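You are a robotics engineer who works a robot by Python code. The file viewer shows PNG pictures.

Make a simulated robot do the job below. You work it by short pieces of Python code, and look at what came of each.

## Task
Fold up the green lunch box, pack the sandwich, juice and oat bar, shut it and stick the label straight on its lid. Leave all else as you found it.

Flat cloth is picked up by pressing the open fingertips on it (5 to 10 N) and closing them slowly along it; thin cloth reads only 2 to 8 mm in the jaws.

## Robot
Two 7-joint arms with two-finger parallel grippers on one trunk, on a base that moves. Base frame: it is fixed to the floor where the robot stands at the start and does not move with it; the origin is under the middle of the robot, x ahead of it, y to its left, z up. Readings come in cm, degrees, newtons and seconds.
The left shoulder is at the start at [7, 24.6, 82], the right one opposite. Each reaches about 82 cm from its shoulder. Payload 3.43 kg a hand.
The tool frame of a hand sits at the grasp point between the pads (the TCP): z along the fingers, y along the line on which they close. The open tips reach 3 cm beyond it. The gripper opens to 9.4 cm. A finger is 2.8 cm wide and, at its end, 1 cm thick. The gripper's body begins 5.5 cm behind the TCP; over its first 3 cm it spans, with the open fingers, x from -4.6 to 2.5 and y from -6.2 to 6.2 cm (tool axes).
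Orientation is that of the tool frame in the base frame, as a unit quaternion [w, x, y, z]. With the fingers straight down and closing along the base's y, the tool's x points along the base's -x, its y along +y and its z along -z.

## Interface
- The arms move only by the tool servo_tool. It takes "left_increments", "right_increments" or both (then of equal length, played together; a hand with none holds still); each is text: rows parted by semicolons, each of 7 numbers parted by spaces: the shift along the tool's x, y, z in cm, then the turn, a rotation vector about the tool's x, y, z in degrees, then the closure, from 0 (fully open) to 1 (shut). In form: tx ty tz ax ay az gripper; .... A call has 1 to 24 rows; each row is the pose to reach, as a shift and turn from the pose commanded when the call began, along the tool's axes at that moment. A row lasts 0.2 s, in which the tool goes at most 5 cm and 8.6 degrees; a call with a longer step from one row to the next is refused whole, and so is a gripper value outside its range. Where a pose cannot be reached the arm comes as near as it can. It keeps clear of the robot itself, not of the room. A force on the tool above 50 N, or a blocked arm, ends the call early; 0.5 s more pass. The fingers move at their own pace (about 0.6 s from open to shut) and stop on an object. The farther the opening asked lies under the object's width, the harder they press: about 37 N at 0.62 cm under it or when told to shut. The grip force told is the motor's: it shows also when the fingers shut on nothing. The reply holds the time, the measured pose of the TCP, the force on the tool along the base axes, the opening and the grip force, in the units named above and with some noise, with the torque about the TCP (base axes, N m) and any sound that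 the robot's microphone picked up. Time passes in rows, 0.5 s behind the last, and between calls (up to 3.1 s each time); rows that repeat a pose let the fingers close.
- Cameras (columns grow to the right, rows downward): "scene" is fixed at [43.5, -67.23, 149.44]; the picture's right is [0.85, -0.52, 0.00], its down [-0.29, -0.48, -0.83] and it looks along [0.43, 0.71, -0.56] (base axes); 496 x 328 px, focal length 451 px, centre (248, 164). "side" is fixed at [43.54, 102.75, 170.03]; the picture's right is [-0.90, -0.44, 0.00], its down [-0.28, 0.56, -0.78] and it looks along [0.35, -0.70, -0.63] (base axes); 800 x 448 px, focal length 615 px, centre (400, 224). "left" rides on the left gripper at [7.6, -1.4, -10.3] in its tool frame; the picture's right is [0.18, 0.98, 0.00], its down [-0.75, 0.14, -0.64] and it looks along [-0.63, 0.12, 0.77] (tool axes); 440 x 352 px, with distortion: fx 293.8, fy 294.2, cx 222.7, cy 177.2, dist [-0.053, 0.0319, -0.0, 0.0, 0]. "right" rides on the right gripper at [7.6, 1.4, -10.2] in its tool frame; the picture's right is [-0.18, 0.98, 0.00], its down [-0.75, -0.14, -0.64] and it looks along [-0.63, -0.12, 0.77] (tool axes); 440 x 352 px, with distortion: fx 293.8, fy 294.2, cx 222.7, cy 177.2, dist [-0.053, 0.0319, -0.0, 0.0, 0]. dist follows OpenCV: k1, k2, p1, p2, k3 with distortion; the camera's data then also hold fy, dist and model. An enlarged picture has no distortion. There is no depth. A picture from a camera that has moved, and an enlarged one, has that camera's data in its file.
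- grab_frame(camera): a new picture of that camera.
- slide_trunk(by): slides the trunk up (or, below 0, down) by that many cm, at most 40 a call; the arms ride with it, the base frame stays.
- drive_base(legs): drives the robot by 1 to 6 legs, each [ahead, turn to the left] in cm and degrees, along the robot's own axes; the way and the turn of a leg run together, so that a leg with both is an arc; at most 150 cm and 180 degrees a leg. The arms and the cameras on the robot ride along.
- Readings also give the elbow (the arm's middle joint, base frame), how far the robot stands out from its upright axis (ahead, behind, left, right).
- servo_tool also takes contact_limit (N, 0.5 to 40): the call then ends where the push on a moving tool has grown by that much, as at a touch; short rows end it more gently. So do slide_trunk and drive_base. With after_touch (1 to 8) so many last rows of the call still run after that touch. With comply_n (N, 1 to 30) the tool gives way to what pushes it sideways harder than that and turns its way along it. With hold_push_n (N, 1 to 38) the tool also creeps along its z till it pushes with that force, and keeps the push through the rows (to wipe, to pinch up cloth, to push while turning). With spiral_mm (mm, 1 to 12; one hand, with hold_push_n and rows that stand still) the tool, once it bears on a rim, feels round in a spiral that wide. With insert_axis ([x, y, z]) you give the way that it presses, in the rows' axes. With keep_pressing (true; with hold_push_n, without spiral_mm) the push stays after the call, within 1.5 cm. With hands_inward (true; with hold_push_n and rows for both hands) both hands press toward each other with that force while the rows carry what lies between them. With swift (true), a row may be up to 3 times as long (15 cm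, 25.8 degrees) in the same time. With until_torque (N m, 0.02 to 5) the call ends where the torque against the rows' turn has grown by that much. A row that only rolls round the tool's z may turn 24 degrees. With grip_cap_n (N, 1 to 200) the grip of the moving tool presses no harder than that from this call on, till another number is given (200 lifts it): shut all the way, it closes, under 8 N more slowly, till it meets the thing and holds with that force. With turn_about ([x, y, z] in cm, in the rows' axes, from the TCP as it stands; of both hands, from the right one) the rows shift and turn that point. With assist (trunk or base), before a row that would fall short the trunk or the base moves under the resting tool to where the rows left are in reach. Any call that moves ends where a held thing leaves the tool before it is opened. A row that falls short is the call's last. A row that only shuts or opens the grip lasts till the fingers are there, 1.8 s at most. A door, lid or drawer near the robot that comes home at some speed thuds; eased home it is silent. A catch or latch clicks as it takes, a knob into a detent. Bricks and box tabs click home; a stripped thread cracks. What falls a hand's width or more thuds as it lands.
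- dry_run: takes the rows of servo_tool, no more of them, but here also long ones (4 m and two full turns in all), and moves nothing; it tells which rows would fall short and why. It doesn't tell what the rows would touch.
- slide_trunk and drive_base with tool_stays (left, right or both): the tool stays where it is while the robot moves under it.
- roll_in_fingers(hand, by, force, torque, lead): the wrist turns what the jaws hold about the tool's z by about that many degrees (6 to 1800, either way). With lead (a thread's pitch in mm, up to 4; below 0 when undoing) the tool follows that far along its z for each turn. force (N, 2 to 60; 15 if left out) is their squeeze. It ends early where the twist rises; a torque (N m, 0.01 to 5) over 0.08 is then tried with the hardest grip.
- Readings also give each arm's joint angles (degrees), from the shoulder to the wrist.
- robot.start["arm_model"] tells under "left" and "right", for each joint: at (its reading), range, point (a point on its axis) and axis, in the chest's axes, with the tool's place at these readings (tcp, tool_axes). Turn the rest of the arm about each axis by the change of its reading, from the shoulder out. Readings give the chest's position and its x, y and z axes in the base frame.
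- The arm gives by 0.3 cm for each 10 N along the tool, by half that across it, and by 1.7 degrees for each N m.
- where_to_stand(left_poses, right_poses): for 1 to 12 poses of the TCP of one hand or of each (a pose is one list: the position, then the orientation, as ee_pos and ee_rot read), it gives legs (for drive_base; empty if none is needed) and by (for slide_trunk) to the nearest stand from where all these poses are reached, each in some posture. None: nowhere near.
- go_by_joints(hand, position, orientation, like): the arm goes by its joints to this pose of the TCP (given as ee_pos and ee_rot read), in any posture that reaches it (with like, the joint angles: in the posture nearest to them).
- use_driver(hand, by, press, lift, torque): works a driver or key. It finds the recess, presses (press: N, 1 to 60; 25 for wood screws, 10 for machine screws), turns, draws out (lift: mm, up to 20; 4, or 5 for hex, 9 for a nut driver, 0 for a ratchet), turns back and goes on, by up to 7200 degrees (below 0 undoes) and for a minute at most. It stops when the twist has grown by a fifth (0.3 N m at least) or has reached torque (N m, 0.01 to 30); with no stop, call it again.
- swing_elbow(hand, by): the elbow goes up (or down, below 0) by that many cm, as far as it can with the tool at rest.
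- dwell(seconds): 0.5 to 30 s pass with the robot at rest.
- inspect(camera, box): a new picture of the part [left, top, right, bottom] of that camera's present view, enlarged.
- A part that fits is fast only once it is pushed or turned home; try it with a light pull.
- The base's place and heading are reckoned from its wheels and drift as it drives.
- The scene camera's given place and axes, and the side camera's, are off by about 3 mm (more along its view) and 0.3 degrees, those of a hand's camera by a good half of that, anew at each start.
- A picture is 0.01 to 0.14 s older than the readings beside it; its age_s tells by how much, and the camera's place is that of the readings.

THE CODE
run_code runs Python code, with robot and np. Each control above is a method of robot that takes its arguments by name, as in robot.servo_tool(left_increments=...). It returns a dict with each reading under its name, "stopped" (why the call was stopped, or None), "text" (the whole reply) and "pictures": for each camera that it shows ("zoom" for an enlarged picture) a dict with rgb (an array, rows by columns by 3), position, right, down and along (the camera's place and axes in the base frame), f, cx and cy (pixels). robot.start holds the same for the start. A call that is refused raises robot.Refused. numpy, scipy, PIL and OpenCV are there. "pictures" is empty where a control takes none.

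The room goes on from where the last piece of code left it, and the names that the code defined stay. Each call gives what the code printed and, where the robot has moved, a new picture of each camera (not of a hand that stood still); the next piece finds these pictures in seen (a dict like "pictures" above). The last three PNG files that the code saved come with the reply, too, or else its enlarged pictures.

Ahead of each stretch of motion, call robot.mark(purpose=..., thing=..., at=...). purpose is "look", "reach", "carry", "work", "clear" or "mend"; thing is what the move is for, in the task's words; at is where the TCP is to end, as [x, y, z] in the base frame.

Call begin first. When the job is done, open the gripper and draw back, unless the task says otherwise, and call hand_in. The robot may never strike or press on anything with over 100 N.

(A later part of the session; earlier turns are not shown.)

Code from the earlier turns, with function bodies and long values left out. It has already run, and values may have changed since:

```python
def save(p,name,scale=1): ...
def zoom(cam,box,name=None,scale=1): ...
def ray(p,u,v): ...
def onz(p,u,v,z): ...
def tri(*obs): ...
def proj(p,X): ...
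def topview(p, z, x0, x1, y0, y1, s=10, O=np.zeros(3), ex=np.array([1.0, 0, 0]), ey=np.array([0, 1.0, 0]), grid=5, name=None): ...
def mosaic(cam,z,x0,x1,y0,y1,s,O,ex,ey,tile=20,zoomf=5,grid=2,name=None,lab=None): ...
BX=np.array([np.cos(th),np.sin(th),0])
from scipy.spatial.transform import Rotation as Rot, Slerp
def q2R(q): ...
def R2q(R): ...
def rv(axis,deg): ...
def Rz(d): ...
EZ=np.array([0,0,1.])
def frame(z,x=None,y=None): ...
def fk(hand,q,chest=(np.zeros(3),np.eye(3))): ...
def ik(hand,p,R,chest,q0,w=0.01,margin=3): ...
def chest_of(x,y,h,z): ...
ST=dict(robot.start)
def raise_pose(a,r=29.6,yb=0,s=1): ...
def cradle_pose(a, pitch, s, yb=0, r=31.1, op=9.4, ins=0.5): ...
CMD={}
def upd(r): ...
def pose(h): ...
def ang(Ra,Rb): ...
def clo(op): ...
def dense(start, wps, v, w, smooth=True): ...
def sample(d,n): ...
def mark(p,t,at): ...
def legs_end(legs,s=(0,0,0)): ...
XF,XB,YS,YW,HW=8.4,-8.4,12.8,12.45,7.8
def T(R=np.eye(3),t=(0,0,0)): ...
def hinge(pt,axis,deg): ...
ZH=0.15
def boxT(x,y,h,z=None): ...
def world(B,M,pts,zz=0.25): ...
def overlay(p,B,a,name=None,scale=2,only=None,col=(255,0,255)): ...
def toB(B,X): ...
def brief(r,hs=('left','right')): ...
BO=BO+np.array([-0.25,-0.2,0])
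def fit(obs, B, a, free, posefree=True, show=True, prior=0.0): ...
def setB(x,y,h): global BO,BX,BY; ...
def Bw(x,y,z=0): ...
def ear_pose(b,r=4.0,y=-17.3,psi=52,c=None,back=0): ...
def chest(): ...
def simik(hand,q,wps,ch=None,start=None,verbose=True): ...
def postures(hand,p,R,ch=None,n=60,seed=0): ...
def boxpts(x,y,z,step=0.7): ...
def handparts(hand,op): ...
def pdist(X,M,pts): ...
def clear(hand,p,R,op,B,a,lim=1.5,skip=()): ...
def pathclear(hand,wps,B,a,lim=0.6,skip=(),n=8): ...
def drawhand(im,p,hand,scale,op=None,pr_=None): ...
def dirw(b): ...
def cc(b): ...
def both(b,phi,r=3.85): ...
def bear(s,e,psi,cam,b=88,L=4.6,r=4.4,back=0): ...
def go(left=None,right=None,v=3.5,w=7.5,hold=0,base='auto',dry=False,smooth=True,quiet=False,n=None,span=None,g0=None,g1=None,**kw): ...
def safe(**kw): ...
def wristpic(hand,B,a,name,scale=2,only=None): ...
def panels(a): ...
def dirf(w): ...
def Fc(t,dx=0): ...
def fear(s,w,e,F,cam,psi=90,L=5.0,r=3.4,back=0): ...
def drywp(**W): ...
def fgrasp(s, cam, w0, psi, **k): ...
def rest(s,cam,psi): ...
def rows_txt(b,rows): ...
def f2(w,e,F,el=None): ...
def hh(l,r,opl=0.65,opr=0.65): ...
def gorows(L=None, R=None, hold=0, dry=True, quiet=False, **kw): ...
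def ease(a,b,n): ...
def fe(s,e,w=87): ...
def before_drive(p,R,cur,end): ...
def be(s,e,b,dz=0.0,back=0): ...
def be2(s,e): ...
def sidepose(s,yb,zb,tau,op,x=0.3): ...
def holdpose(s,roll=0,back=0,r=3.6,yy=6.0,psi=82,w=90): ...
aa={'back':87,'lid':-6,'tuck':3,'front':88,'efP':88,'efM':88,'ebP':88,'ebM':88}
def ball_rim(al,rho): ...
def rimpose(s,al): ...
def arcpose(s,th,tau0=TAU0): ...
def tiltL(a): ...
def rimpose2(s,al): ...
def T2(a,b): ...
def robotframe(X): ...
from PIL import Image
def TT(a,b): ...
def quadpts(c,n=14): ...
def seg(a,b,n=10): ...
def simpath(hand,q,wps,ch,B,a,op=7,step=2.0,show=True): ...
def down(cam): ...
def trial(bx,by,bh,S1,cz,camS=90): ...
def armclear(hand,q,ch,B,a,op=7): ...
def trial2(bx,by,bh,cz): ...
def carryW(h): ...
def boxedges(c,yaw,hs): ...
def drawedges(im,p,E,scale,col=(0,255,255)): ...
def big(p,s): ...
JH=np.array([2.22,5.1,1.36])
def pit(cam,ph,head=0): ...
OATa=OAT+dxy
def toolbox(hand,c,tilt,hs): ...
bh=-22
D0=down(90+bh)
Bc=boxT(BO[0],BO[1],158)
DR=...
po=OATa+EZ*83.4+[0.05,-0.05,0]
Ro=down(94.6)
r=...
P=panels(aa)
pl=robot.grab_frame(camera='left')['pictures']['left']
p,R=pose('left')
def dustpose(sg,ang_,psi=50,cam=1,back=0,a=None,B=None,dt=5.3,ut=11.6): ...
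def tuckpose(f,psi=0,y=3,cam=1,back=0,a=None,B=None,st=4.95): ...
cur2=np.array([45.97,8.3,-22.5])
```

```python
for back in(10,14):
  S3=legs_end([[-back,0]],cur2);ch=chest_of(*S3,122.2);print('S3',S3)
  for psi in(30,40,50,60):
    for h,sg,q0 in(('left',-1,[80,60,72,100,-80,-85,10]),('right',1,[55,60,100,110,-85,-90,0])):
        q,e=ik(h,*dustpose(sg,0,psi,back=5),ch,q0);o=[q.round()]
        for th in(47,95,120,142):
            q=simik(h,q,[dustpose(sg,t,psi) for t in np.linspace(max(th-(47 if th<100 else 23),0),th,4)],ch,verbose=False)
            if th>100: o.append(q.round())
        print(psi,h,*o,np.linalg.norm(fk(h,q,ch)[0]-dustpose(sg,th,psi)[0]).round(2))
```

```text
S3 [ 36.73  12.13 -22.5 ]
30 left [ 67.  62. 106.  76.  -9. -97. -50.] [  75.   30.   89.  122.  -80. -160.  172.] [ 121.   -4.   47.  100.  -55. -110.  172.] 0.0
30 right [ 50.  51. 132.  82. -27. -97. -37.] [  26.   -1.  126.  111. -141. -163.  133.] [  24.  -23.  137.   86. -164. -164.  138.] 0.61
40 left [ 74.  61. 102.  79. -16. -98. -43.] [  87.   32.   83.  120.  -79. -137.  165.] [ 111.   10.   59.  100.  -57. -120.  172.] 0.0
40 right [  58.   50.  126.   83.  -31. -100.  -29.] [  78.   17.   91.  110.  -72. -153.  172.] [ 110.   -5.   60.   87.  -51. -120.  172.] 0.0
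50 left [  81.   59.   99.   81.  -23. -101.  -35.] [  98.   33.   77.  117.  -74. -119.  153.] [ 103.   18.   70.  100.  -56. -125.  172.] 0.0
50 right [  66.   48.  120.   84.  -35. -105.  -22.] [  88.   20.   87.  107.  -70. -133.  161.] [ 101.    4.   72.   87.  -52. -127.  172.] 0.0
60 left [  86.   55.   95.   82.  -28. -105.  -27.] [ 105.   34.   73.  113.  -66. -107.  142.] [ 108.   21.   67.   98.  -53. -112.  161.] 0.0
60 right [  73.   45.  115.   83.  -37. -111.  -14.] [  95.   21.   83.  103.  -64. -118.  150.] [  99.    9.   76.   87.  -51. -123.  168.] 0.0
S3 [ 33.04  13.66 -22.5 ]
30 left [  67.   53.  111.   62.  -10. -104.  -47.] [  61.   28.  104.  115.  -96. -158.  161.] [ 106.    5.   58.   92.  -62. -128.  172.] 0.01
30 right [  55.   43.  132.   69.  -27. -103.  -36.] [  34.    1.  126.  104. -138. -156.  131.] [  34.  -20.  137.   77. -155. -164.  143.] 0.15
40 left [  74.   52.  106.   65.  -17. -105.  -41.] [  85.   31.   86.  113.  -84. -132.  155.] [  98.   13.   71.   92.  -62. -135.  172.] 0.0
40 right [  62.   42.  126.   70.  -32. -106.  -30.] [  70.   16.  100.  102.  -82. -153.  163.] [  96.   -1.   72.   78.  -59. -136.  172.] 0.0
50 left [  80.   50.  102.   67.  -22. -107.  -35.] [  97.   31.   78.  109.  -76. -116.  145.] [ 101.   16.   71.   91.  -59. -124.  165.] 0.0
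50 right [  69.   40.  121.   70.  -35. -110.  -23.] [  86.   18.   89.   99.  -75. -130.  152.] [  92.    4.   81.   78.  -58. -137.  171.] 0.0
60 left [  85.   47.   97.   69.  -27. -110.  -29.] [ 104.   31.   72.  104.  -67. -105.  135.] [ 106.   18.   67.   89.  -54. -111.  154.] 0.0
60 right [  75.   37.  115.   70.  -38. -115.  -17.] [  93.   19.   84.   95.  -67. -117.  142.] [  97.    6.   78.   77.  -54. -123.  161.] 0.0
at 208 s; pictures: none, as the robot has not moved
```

```python
a2=dict(aa,duP=91,duM=91)
for back in(10,13):
  S3=legs_end([[-back,0]],cur2);ch=chest_of(*S3,122.2);print('S3',S3)
  q0,e=ik('right',*dustpose(1,0,58,back=5),ch,[55,60,100,110,-85,-90,0])
  q0=simik('right',q0,[dustpose(1,t,58) for t in list(np.linspace(0,142,8))+[117,92]]+[dustpose(1,92,58,back=6)],ch,verbose=False);print(q0.round())
  for psi,y,cam in((0,3,1),(20,6,1),(40,9.6,1)):
    st=4.95 if psi<30 else 5.0
    q=simik('right',q0,[tuckpose(3,psi,y,cam,back=5,a=a2),tuckpose(3,psi,y,cam,a=a2)],ch,verbose=False);print(psi,y,cam,q.round())
    q=simpath('right',q,[tuckpose(t,psi,y,cam,a=a2) for t in np.linspace(3,90,6)],ch,None,a2,show=False) if False else simik('right',q,[tuckpose(t,psi,y,cam,a=a2) for t in np.linspace(3,90,6)],ch,verbose=False)
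    pts=fk('right',q,ch);print('    ',q.round(),pts[2][3].round(),pts[2][5].round(),np.linalg.norm(pts[0]-tuckpose(90,psi,y,cam,a=a2)[0]).round(2),{k:round(float(v),1) for k,v in armclear('right',q,ch,Bc,dict(a2,tuck=90),op=0.4).items() if v<4})
```

```text
S3 [ 36.73  12.13 -22.5 ]
[  91.   38.   96.  122.  -68. -115.  122.]
0 3 1 [  86.    3.  113.   59.  -40. -147.   24.]
     [  67.   21.   82.  123. -148. -129.   50.] [ 55. -30. 111.] [ 62.   2. 109.] 0.0 {'hand-tuck': 0.0}
20 6 1 [  77.   19.  122.   75.  -46. -127.   11.]
     [  46.   45.  101.  137. -164.  -79.   14.] [ 42. -37. 107.] [ 59.  -8. 109.] 4.83 {'hand-tuck': 2.9}
40 9.6 1 [  68.   33.  127.   84.  -44. -107.   -7.]
     [   6.   49.  147.  135. -159.  -29.  -45.] [ 30. -34. 102.] [ 59. -19. 108.] 0.18 {'hand-lid': 4.0, 'hand-tuck': 0.0, 'hand-duP': 0.9}
S3 [ 33.96  13.27 -22.5 ]
[  91.   37.   96.  116.  -70. -113.  117.]
0 3 1 [  88.   -3.  114.   45.  -45. -145.   14.]
     [  69.   22.   83.  119. -151. -121.   46.] [ 52. -30. 112.] [ 62.   2. 109.] 0.0 {'hand-tuck': 0.0}
20 6 1 [  80.   14.  121.   65.  -47. -127.    5.]
     [  44.   43.  106.  132. -164.  -74.   10.] [ 40. -35. 106.] [ 59.  -8. 109.] 4.46 {'hand-tuck': 2.6}
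40 9.6 1 [  71.   29.  127.   74.  -44. -109.  -10.]
     [  11.   47.  146.  130. -152.  -29.  -51.] [ 29. -33. 102.] [ 59. -19. 108.] 0.0 {'hand-lid': 3.9, 'hand-tuck': 0.0, 'hand-duP': 1.1}
at 208 s; pictures: none, as the robot has not moved
```

```python
PSI=58
def predrive(sg):
    p,R=dustpose(sg,0,PSI,back=7);return p-BX*10,R
pR,RR=predrive(1);print(toB(Bc,pR))
def mixR(A,B_,f): return Slerp([0,1],Rot.from_matrix([A,B_]))(f).as_matrix()
WR=[(Bw(3.75,5.5,8),DR,clo(5.15)),(Bw(3.0,6,12.6),DR,clo(5.15)),(Bw(-1,12.5,21),mixR(DR,RR,0.35),clo(4)),(Bw(-9,21,28),mixR(DR,RR,0.8),clo(3)),(pR,RR,clo(3))]
WL=[(po+[-0.3,0,4],Ro,1.0),(po+[-7,-1,9],down(88),1.0),(Bw(-5,-25,12.8),down(74),1.0),(Bw(-1,-14,12.8),D0,1.0),(Bw(2,-8,12.4),D0,1.0),(Bw(3.5,-5.7,10.5),D0,1.0)]
simpath('left',ST['left_joint angles'],WL,chest(),Bc,aa,op=3.1);simpath('right',ST['right_joint angles'],WR,chest(),Bc,aa,op=4.5)
mark('carry','oat bar',Bw(3.5,-5.7,3.4))
r=safe(left=WL,right=WR,v=4,base='cmd')
pl=robot.grab_frame(camera='left')['pictures']['left']
im=overlay(pl,Bc,aa,None,3);drawedges(im,pl,boxedges(Bw(3.8,5.2,0.3+1.36),bh,JH),3);drawedges(im,pl,boxedges(Bw(-3.2,-0.2,0.3+1.45),bh,[2.97,7.35,1.45]),3);drawedges(im,pl,toolbox('left',[-0.2,0,2.4],0,[5.1,1.5,0.7]),3,(255,255,0));im.save('wl.png')
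```

```text
[-22.64  22.35  27.6 ]
   q [ 91.  39.  63. 136. -85. -85.  35.] elb [ 90.  34. 121.] err 0.0 margin (6, 4) {'hand-front': (2.5, array([76.,  6., 90.])), 'hand-lid': (3.4, array([85., 14., 93.])), 'hand-duM': (1.5, array([87., 17., 93.])), 'hand-sM': (1.8, array([82., 11., 93.])), 'hand-iM': (1.8, array([82., 11., 93.]))}
   q [  66.   43.  127.   83.  -37. -120.   -8.] elb [ 56. -42. 114.] err 0.0 margin (9, 4) {'hand-front': (0.5, array([71., -4., 85.])), 'hand-duP': (3.4, array([ 75., -19., 106.]))}
dry 16 every row is in reach
  left p [75.78  6.47 90.62] F [ 0.1  0.2 -0.4] M [ 0.01  0.04 -0.01] op 3.15 gf 11.4 q [ 92.  40.  64. 137. -83. -85.  34.]
  right p [ 89.33 -29.47 107.73] F [-0.8  0.9 -0.1] M [-0.01 -0.03  0.03] op 3.02 gf 0.1 q [  71.   45.  122.   83.  -35. -117.  -10.]
  t 211.9 stopped None ['stops so far: 1']
  err left [0.07 0.3  0.12] 0.5 rows 16
  err right [-0.11  0.16  0.13] 0.4 rows 16
at 212 s; pictures: scene, right, left, side, wl.png
```

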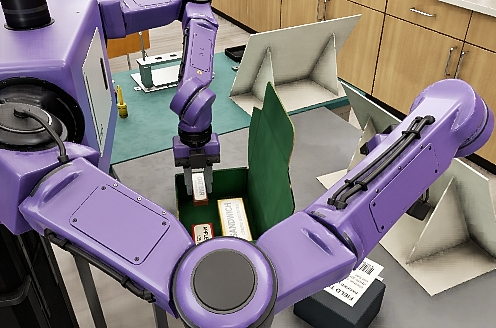

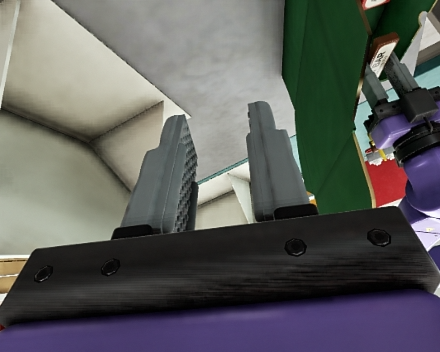

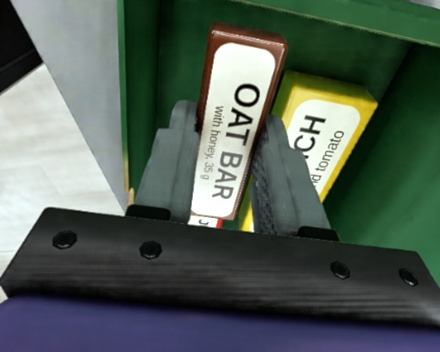

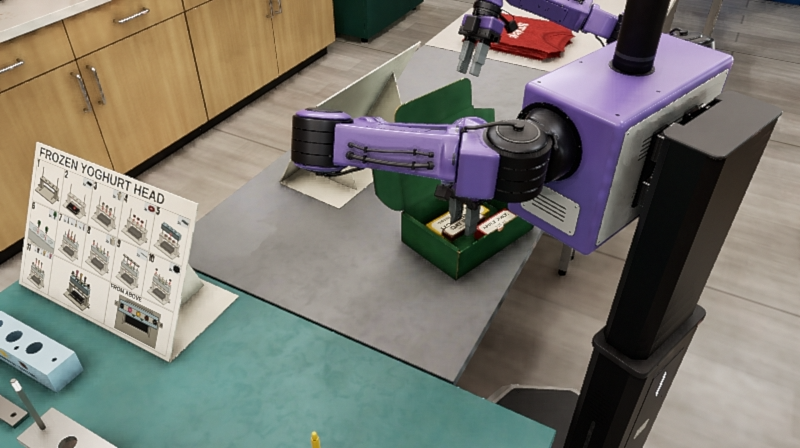

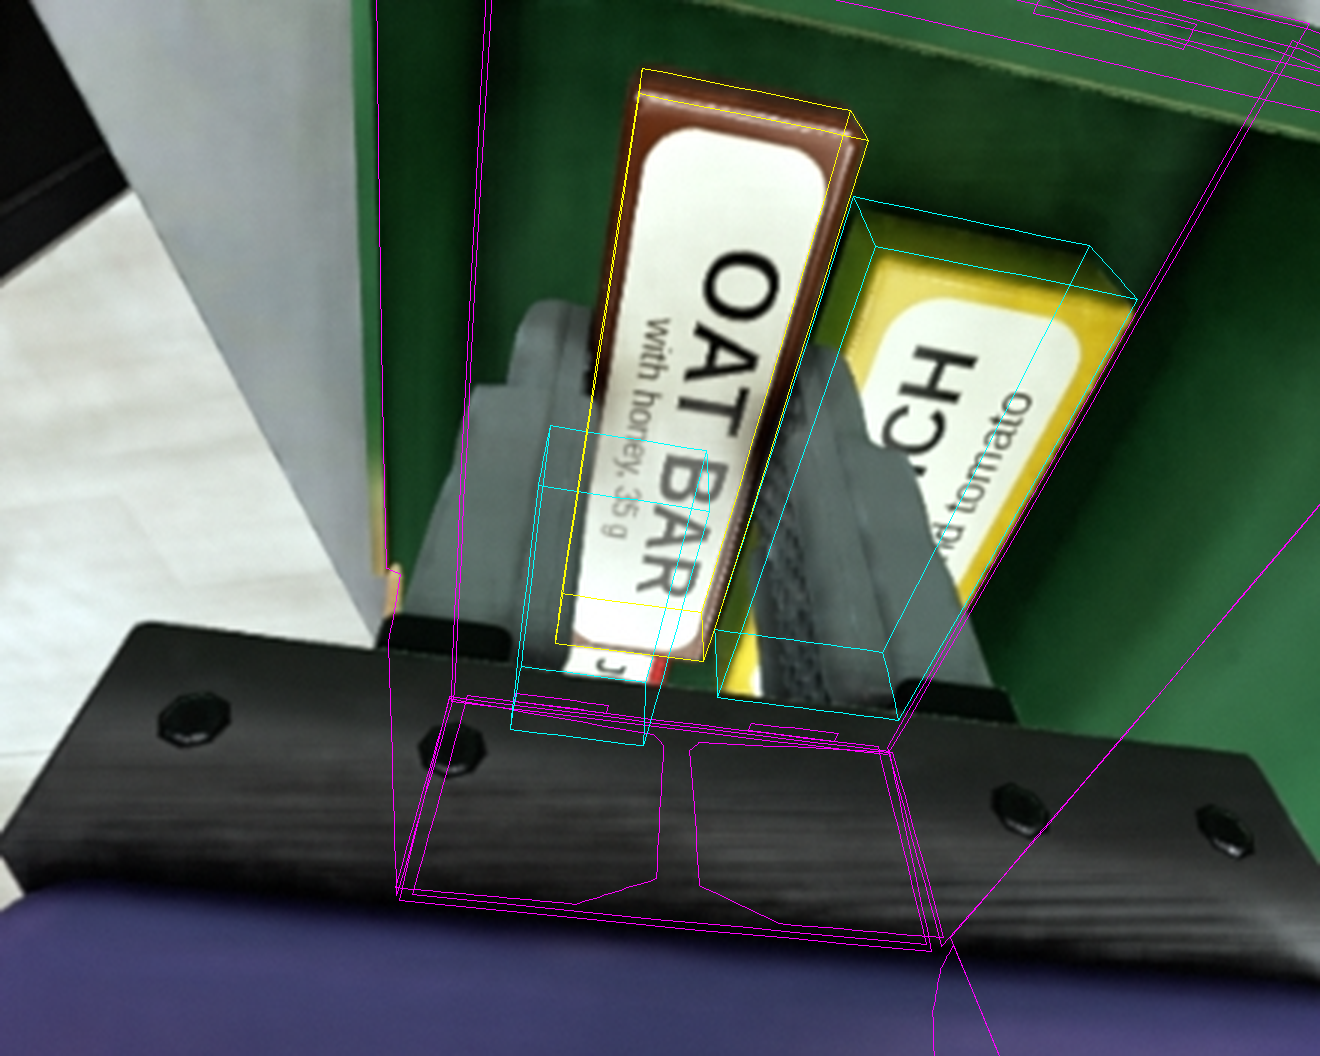

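```python
r=safe(left=[(Bw(3.5,-5.05,7),D0,1.0)],v=2,base='cmd')
print(toB(Bc,pose('left')[0]))
if not r['stopped']:
    r=go(left=[(Bw(3.5,-5.05,3.1),D0,1.0)],v=0.5,base='cmd',contact_limit=3)
    p,R=pose('left');print(toB(Bc,p))
    if toB(Bc,p)[2]<3.8:
        mark('clear','oat bar',Bw(3.5,-5.3,12))
        r=gorows([(p+[0,0,0.1],R,clo(4.1))]*2,None)
```

```text
dry 2 every row is in reach
  left p [75.38  5.73 87.1 ] F [-0.7 -0.3  0.3] M [ 0.01  0.01 -0.01] op 3.15 gf 11.2 q [ 88.  37.  61. 133. -90. -82.  34.]
  right p [ 89.32 -29.44 107.7 ] F [-0.3  0.5 -0.4] M [0.03 0.03 0.01] op 3.02 gf 0.2 q [  70.   45.  122.   83.  -35. -117.  -10.]
  t 213.0 stopped None ['stops so far: 1']
  err left [-0.09  0.17  0.1 ] 0.5 rows 2
[ 3.64 -5.17  7.1 ]
  left p [75.58  5.87 83.33] F [0.8 0.  1.7] M [0.04 0.04 0.  ] op 3.15 gf 11.6 q [ 82.  35.  59. 128. -97. -79.  34.]
  right p [ 89.26 -29.52 107.75] F [-0.3  0.5  0.2] M [ 0.   -0.03 -0.02] op 3.02 gf 0.0 q [  70.   45.  122.   84.  -36. -116.  -10.]
  t 215.6 stopped stopped in row 9 (left hand): the force on the tool changed by as much as was asked; the commanded pose now lies on the row's line, as far along as the tool got ['stops so far: 1']
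  err left [0.11 0.31 0.23] 0.3 rows 9
[ 3.51 -5.38  3.33]
  left p [75.44  5.83 83.48] F [-0.1 -0.2  0.6] M [-0.02 -0.07 -0.02] op 4.15 gf 0.0 q [ 82.  35.  59. 128. -97. -79.  34.]
  right p [ 89.26 -29.52 107.77] F [-0.3  0.   0. ] M [ 0.01  0.   -0.02] op 3.02 gf 0.1 q [  70.   45.  122.   84.  -36. -116.  -10.]
  t 216.2 stopped None ['stops so far: 1']
  err left [-0.14 -0.04  0.05] 0.0 rows 2
at 216 s; pictures: scene, left, side
```

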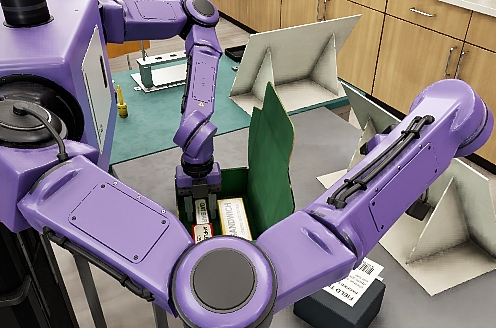

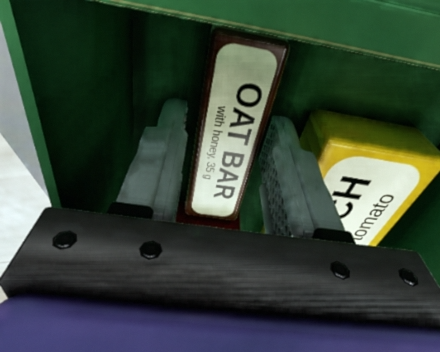

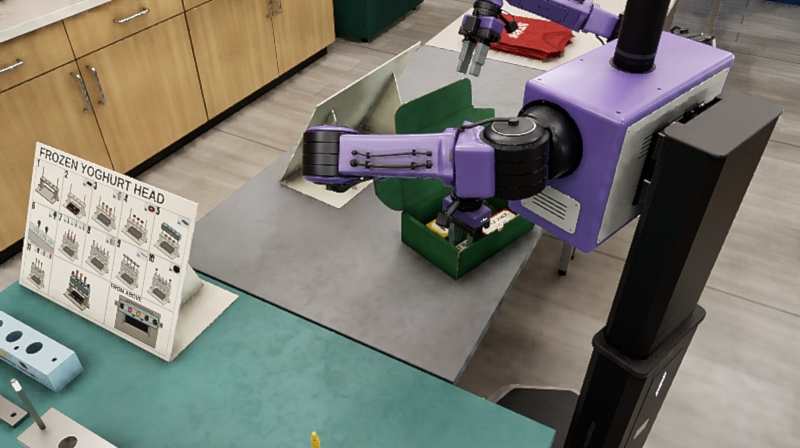

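```python
pL,RL=predrive(-1)
WL=[(Bw(3.5,-5.1,8),D0,clo(4.1)),(Bw(2.5,-5.5,12.5),D0,clo(4.1)),(Bw(-1.5,-9.5,19),mixR(D0,RL,0.25),clo(3.5)),(Bw(-4.5,-16.5,26),mixR(D0,RL,0.6),clo(3)),(Bw(-11,-21.5,28.5),mixR(D0,RL,0.9),clo(3)),(pL,RL,clo(3))]
simpath('left',ST['left_joint angles'],WL,chest(),Bc,aa,op=3.5,step=1.2)
mark('reach','dust flaps of the lid',dustpose(-1,0,PSI,back=7)[0])
r=safe(left=WL,v=4,base='cmd')
if not r['stopped']:
    for d in(0,3,6,8,10,12): print(d,[(h,clear(h,pose(h)[0]+BX*d,pose(h)[1],3,Bc,aa,2.5)) for h in('left','right')])
```

```text
q [  99.   55.   80.   80.  -19. -102.  -33.] elb [ 87.  42. 124.] err 0.0 margin (7, 4) {'hand-front': (1.2, array([76.,  6., 84.])), 'hand-lid': (3.5, array([ 83.,   9., 100.])), 'hand-tuck': (3.0, array([ 84.,  10., 102.])), 'hand-duM': (3.6, array([ 90.,  14., 107.]))}
dry 14 every row is in reach
  left p [106.25  11.82 107.62] F [-0.9 -0.2  0. ] M [-0.02 -0.02  0.01] op 2.99 gf 0.0 q [  98.   55.   80.   79.  -19. -102.  -34.]
  right p [ 89.28 -29.52 107.76] F [-0.1 -0.1 -0.7] M [-0.02  0.   -0.03] op 3.02 gf 0.1 q [  69.   45.  122.   84.  -36. -116.  -11.]
  t 219.9 stopped None ['stops so far: 1']
  err left [0.07 0.01 0.02] 0.4 rows 14
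0 [('left', []), ('right', [])]
3 [('left', []), ('right', [])]
6 [('left', []), ('right', [])]
8 [('left', []), ('right', [])]
10 [('left', []), ('right', [])]
12 [('left', []), ('right', [])]
at 220 s; pictures: scene, left, side
```

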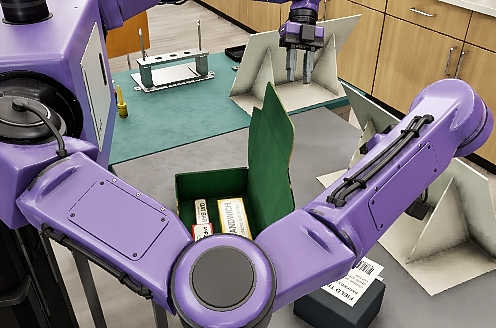

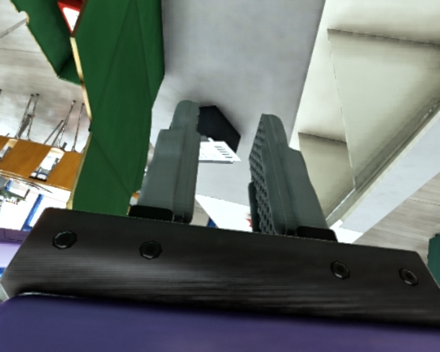

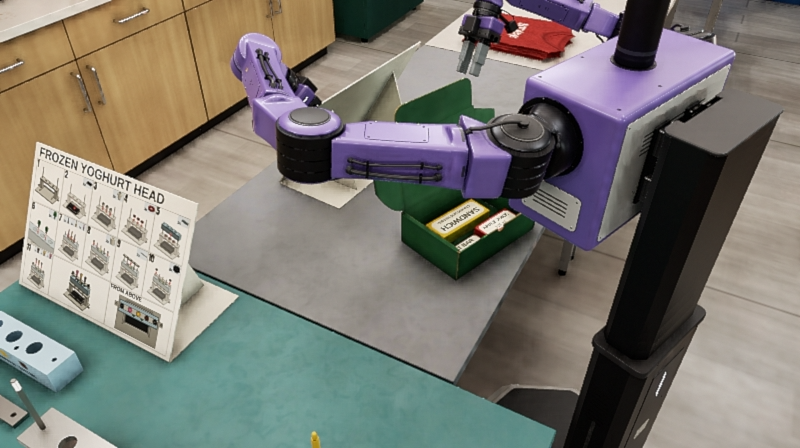

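```python
r=upd(robot.drive_base(legs=[[-10,0]]));CMD.clear();brief(r);print(r['robot x, y, heading'],r['chest position'])
pl=wristpic('left',Bc,aa,'wl.png',3);pr=wristpic('right',Bc,aa,'wr.png',3)
print(toB(Bc,pose('left')[0]),toB(Bc,pose('right')[0]))
```

```text
left p [ 97.25  15.72 107.5 ] F [0.  0.1 0.6] M [ 0.02 -0.03 -0.02] op 2.99 gf 0.1 q [  99.   55.   80.   79.  -19. -102.  -34.]
  right p [ 80.23 -25.63 107.58] F [-0.5 -1.1  0.8] M [-0.01  0.    0.02] op 3.02 gf 0.0 q [  69.   45.  122.   84.  -36. -116.  -11.]
  t 221.7 stopped None ['stops so far: 1']
[36.8, 12.02, -22.3] [36.84, 12.11, 122.08]
[-12.89 -22.63  27.5 ] [-12.6   22.09  27.58]
at 222 s; pictures: scene, right, left, side, wl.png, wr.png
```

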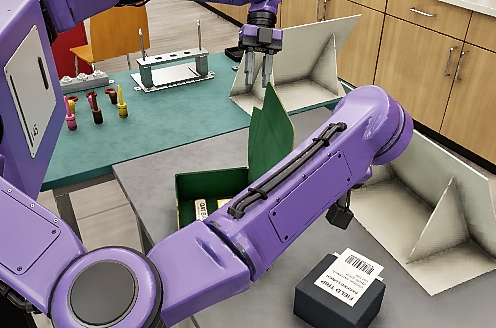

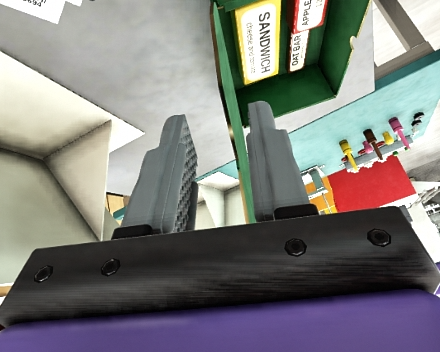

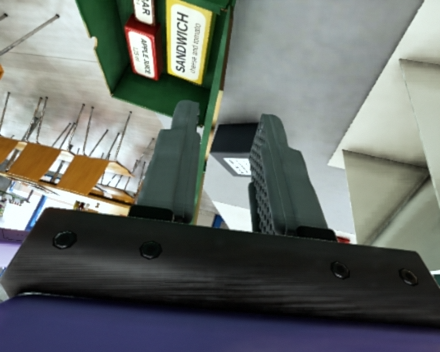

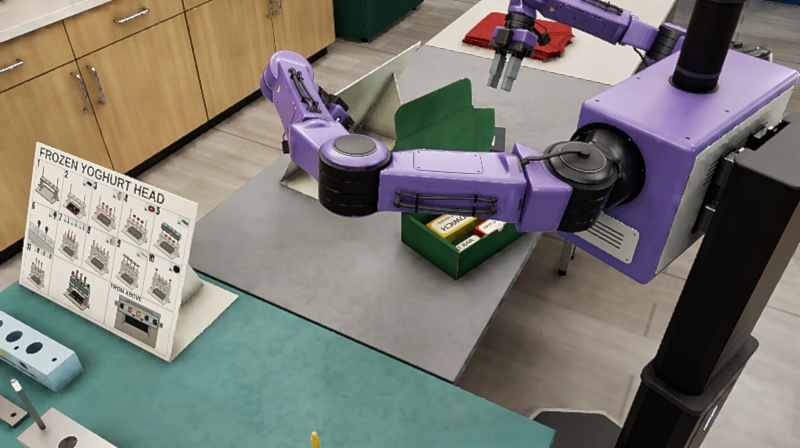

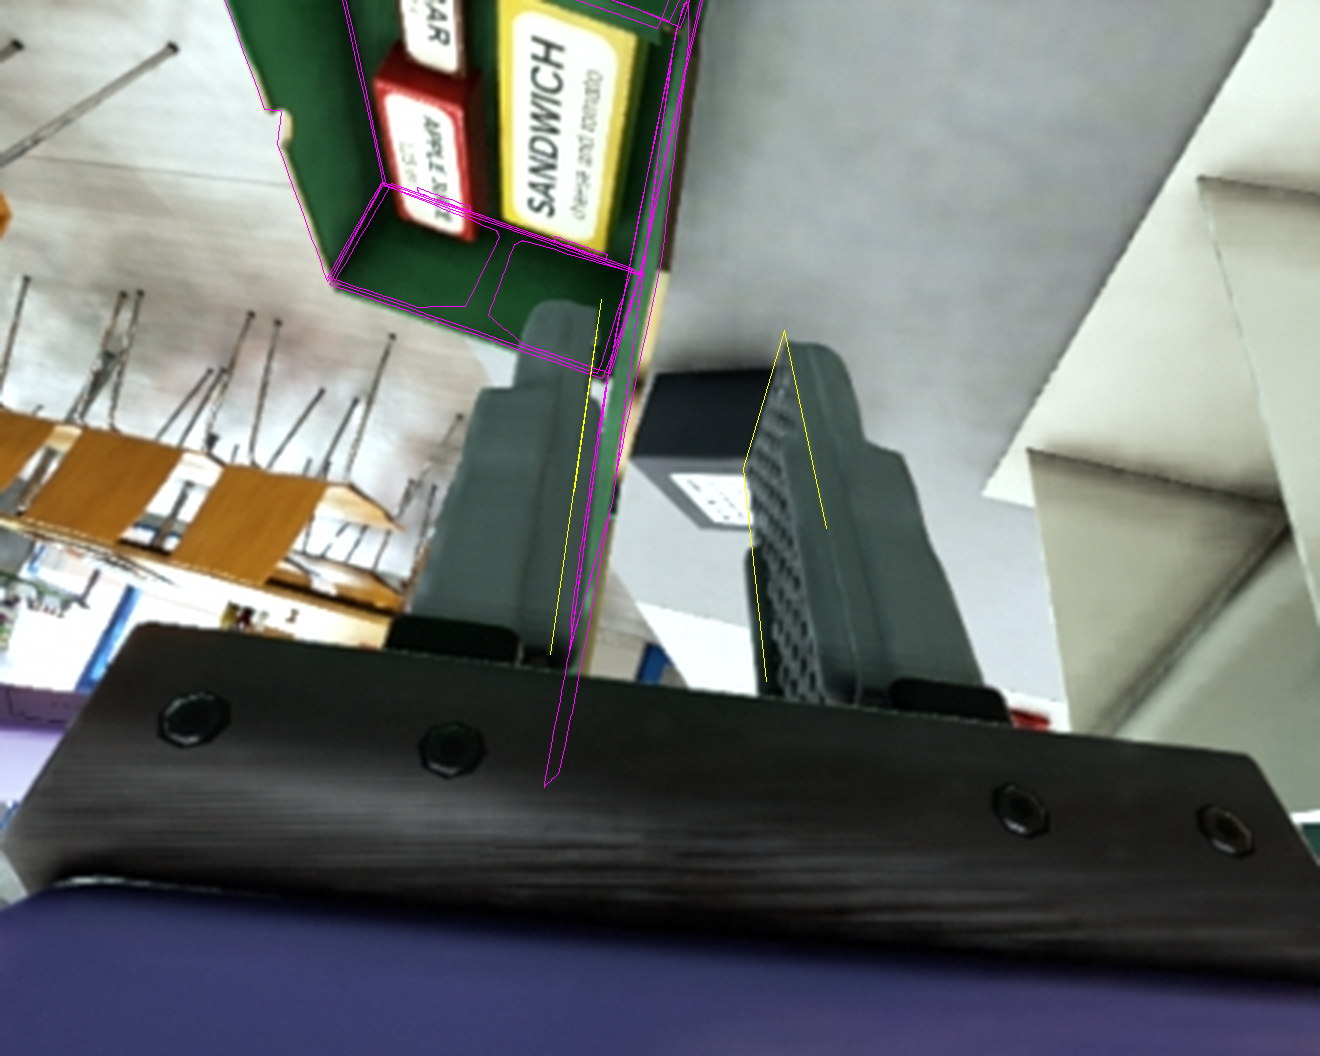

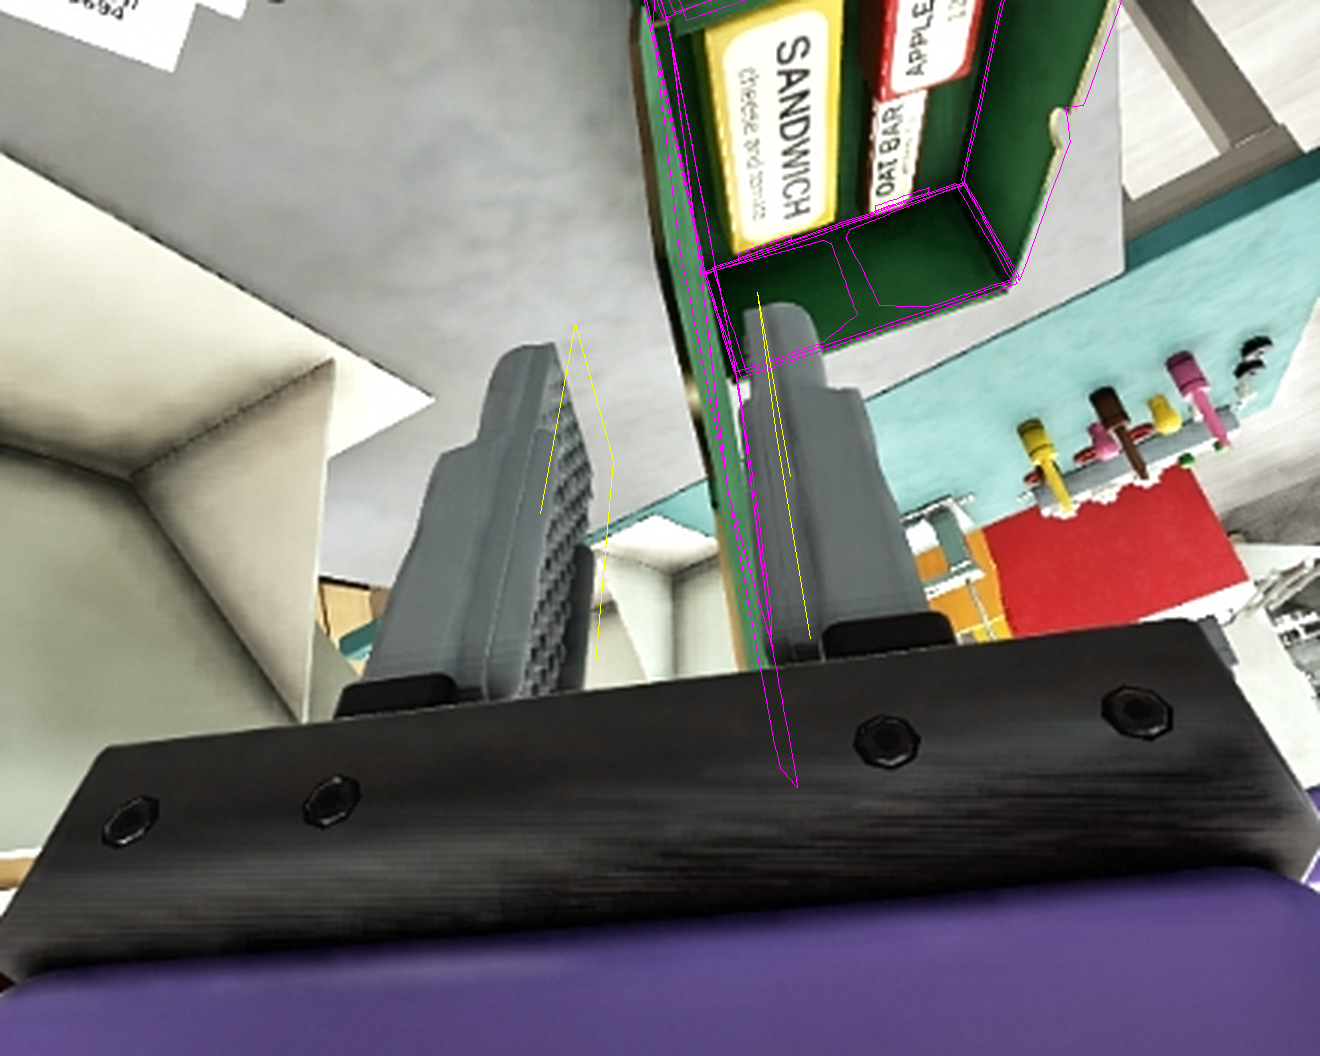

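```python
P=panels(aa)
for p_,k,sg in((pl,'duM',-1),(pr,'duP',1)):
    X=world(Bc,P[k][0],[(-29.4,sg*18.55),(-31.8,sg*11.75),(-23.3,sg*18.55)]);print(k,(proj(p_,X)*3).round())
zl_=zoom('left',[150,40,270,170]);zr_=zoom('right',[170,40,290,170])
overlay(zl_,Bc,aa,'zl.png',2.5,only=['duM','lid','front','iP']);overlay(zr_,Bc,aa,'zr.png',2.5,only=['duP','lid','front','iM'])
for p_,k,sg in((zl_,'duM',-1),(zr_,'duP',1)):
    X=world(Bc,P[k][0],[(-29.4,sg*18.55),(-31.8,sg*11.75),(-32.5,sg*11.75)]);print(k,(proj(p_,X)*2.5).round())
```

```text
duM [[661. 261.]
 [616. 479.]
 [689.  44.]]
duP [[679. 245.]
 [725. 470.]
 [653.  29.]]
duM [[621. 321.]
 [519. 807.]
 [512. 860.]]
duP [[524. 285.]
 [627. 787.]
 [634. 840.]]
at 222 s; pictures: zl.png, zr.png
```

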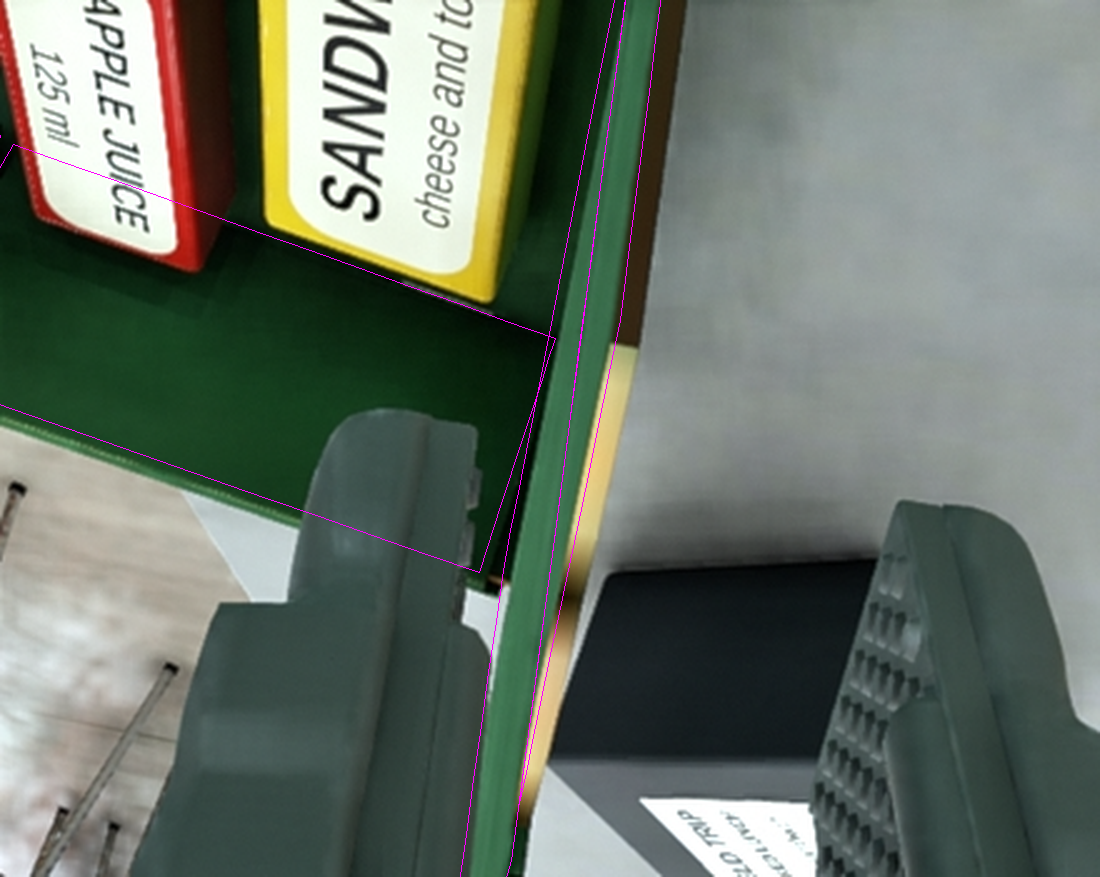

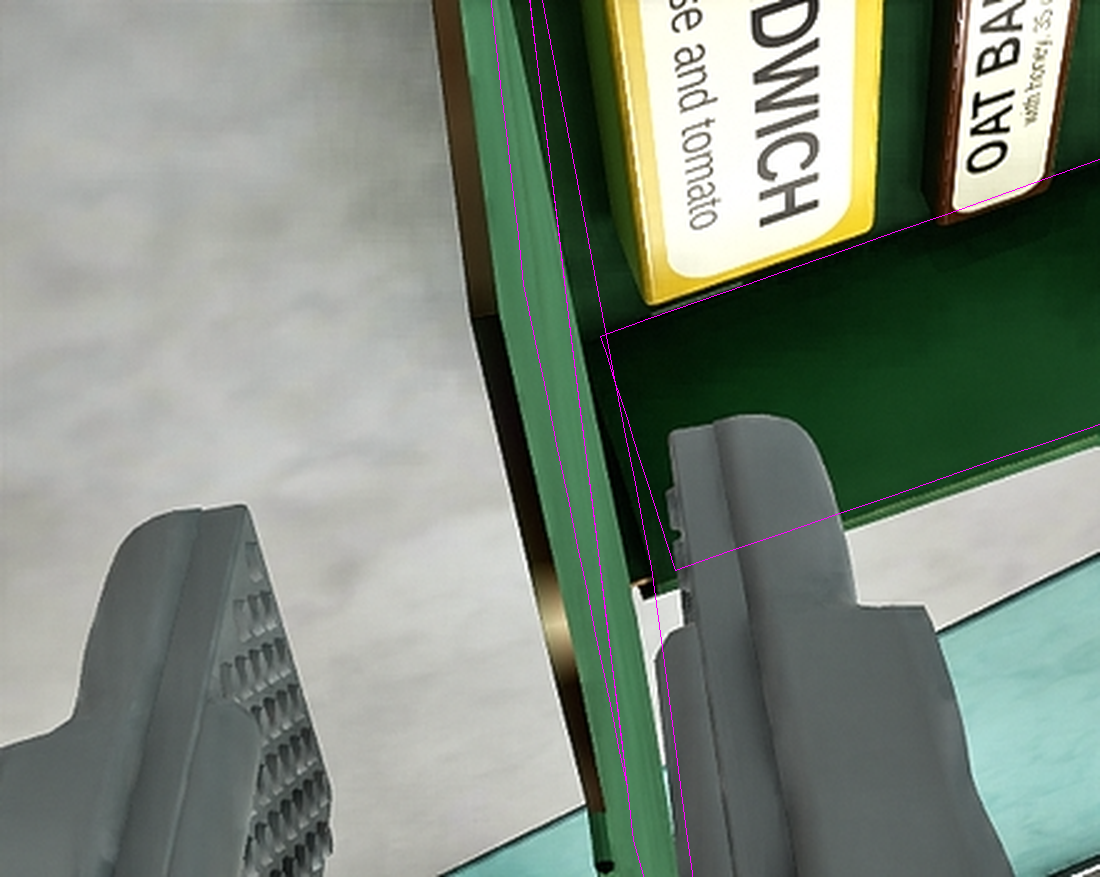

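```python
o=BO-BX*0.1;setB(o[0],o[1],158.2);Bc=boxT(o[0],o[1],158.2)
print([(l,r_,hh(dustpose(-1,l,PSI),dustpose(1,r_,PSI))) for l,r_ in[(142,62),(130,74),(116,88),(102,102),(74,130),(62,142),(75,120),(92,92)]])
print(np.round(ease(0,142,20),1))
gl=dustpose(-1,0,PSI);gr=dustpose(1,0,PSI)
mark('reach','dust flaps of the lid',gl[0])
r=safe(left=[(*dustpose(-1,0,PSI,back=3.5),clo(2.4)),(*gl,clo(2.0))],right=[(*dustpose(1,0,PSI,back=3.5),clo(2.4)),(*gr,clo(2.0))],v=2.2)
if not r['stopped']:
    r=gorows([(*gl,1.0)],[(*gr,1.0)],grip_cap_n=200)
```

```text
[(142, 62, 2.8), (130, 74, 4.6), (116, 88, 6.2), (102, 102, 5.9), (74, 130, 4.6), (62, 142, 2.8), (75, 120, 7.8), (92, 92, 10.2)]
[  3.7  11.2  18.7  26.2  33.6  41.1  48.6  56.1  63.5  71.   78.5  85.9  93.4 100.9 108.4 115.8 123.3 130.8 138.3 142. ]
dry 5 every row is in reach
  left p [ 94.45  12.39 101.94] F [ 0.  -0.2  0.4] M [-0.02  0.01  0.02] op 2.02 gf 0.2 q [ 94.  54.  78.  86. -27. -89. -38.]
  right p [ 80.48 -22.17 102.  ] F [0.4 0.2 1.1] M [0.   0.03 0.02] op 2.03 gf 0.1 q [  62.   42.  122.   86.  -46. -107.  -15.]
  t 223.4 stopped None ['stops so far: 1']
  err left [-0.07 -0.18  0.17] 0.4 rows 5
  err right [-0.19 -0.12  0.23] 0.4 rows 5
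  left p [ 94.28  12.61 101.87] F [ 0.4 -0.2 -0.4] M [-0.08 -0.07  0.08] op 0.19 gf 36.8 q [ 94.  54.  78.  86. -27. -88. -38.]
  right p [ 80.51 -22.16 102.  ] F [ 0.  -0.2  0.2] M [ 0.   -0.04  0.04] op 0.18 gf 36.9 q [  62.   42.  122.   86.  -46. -107.  -15.]
  t 224.0 stopped None ['left_mean force: [1.02, 0.33, 0.14]', 'right_mean force: [-0.27, -0.11, 0.13]', 'stops so far: 1']
  err left [-0.24  0.04  0.1 ] 0.4 rows 1
  err right [-0.16 -0.11  0.23] 0.4 rows 1
at 224 s; pictures: scene, right, left, side
```

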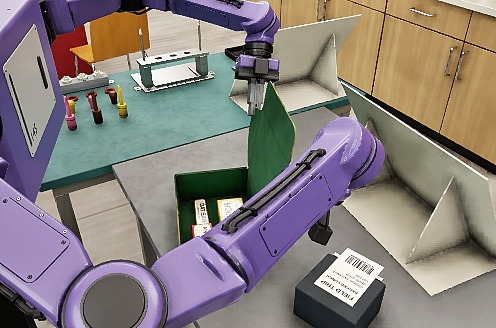

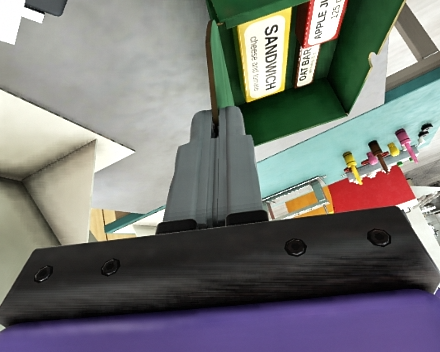

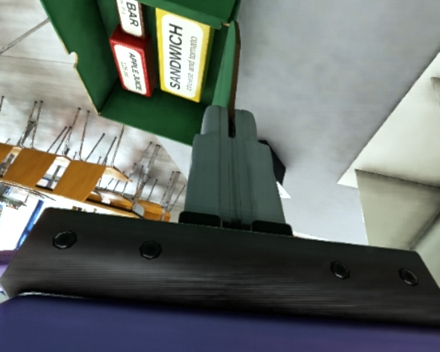

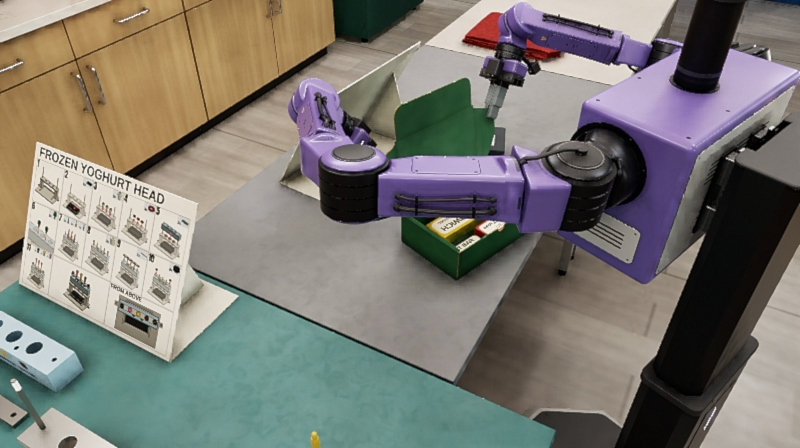

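```python
mark('work','dust flaps of the lid',dustpose(-1,142,PSI)[0])
Lr=[(*dustpose(-1,t,PSI),1.0) for t in ease(0,142,21)];Rr=[(*dustpose(1,t,PSI),1.0) for t in ease(0,62,21)]
r=gorows(Lr,Rr)
pl=wristpic('left',Bc,dict(aa,duM=142,duP=62),'wl.png',2);pr=wristpic('right',Bc,dict(aa,duM=142,duP=62),'wr.png',2)
Image.fromarray(np.hstack([np.array(Image.open('wl.png')),np.array(Image.open('wr.png'))])).save('wlr.png')
import os;os.remove('wl.png');os.remove('wr.png')
```

```text
left p [ 85.8    2.78 102.76] F [-1.6  0.8  0.1] M [-0.01  0.3  -0.54] op 0.2 gf 36.8 q [119.  14.  55.  99. -50. -99. 154.]
  right p [ 76.45 -16.52 103.14] F [ 2.6  0.  -3. ] M [ 0.1  -0.22  0.04] op 0.18 gf 37.0 q [ 67.  51. 112. 121. -82. -95.  68.]
  t 228.8 stopped None ['stops so far: 1']
  err left [-0.28  0.1   0.18] 1.1 rows 21
  err right [-0.04 -0.08  0.21] 0.3 rows 21
at 229 s; pictures: scene, right, left, side, wlr.png
```

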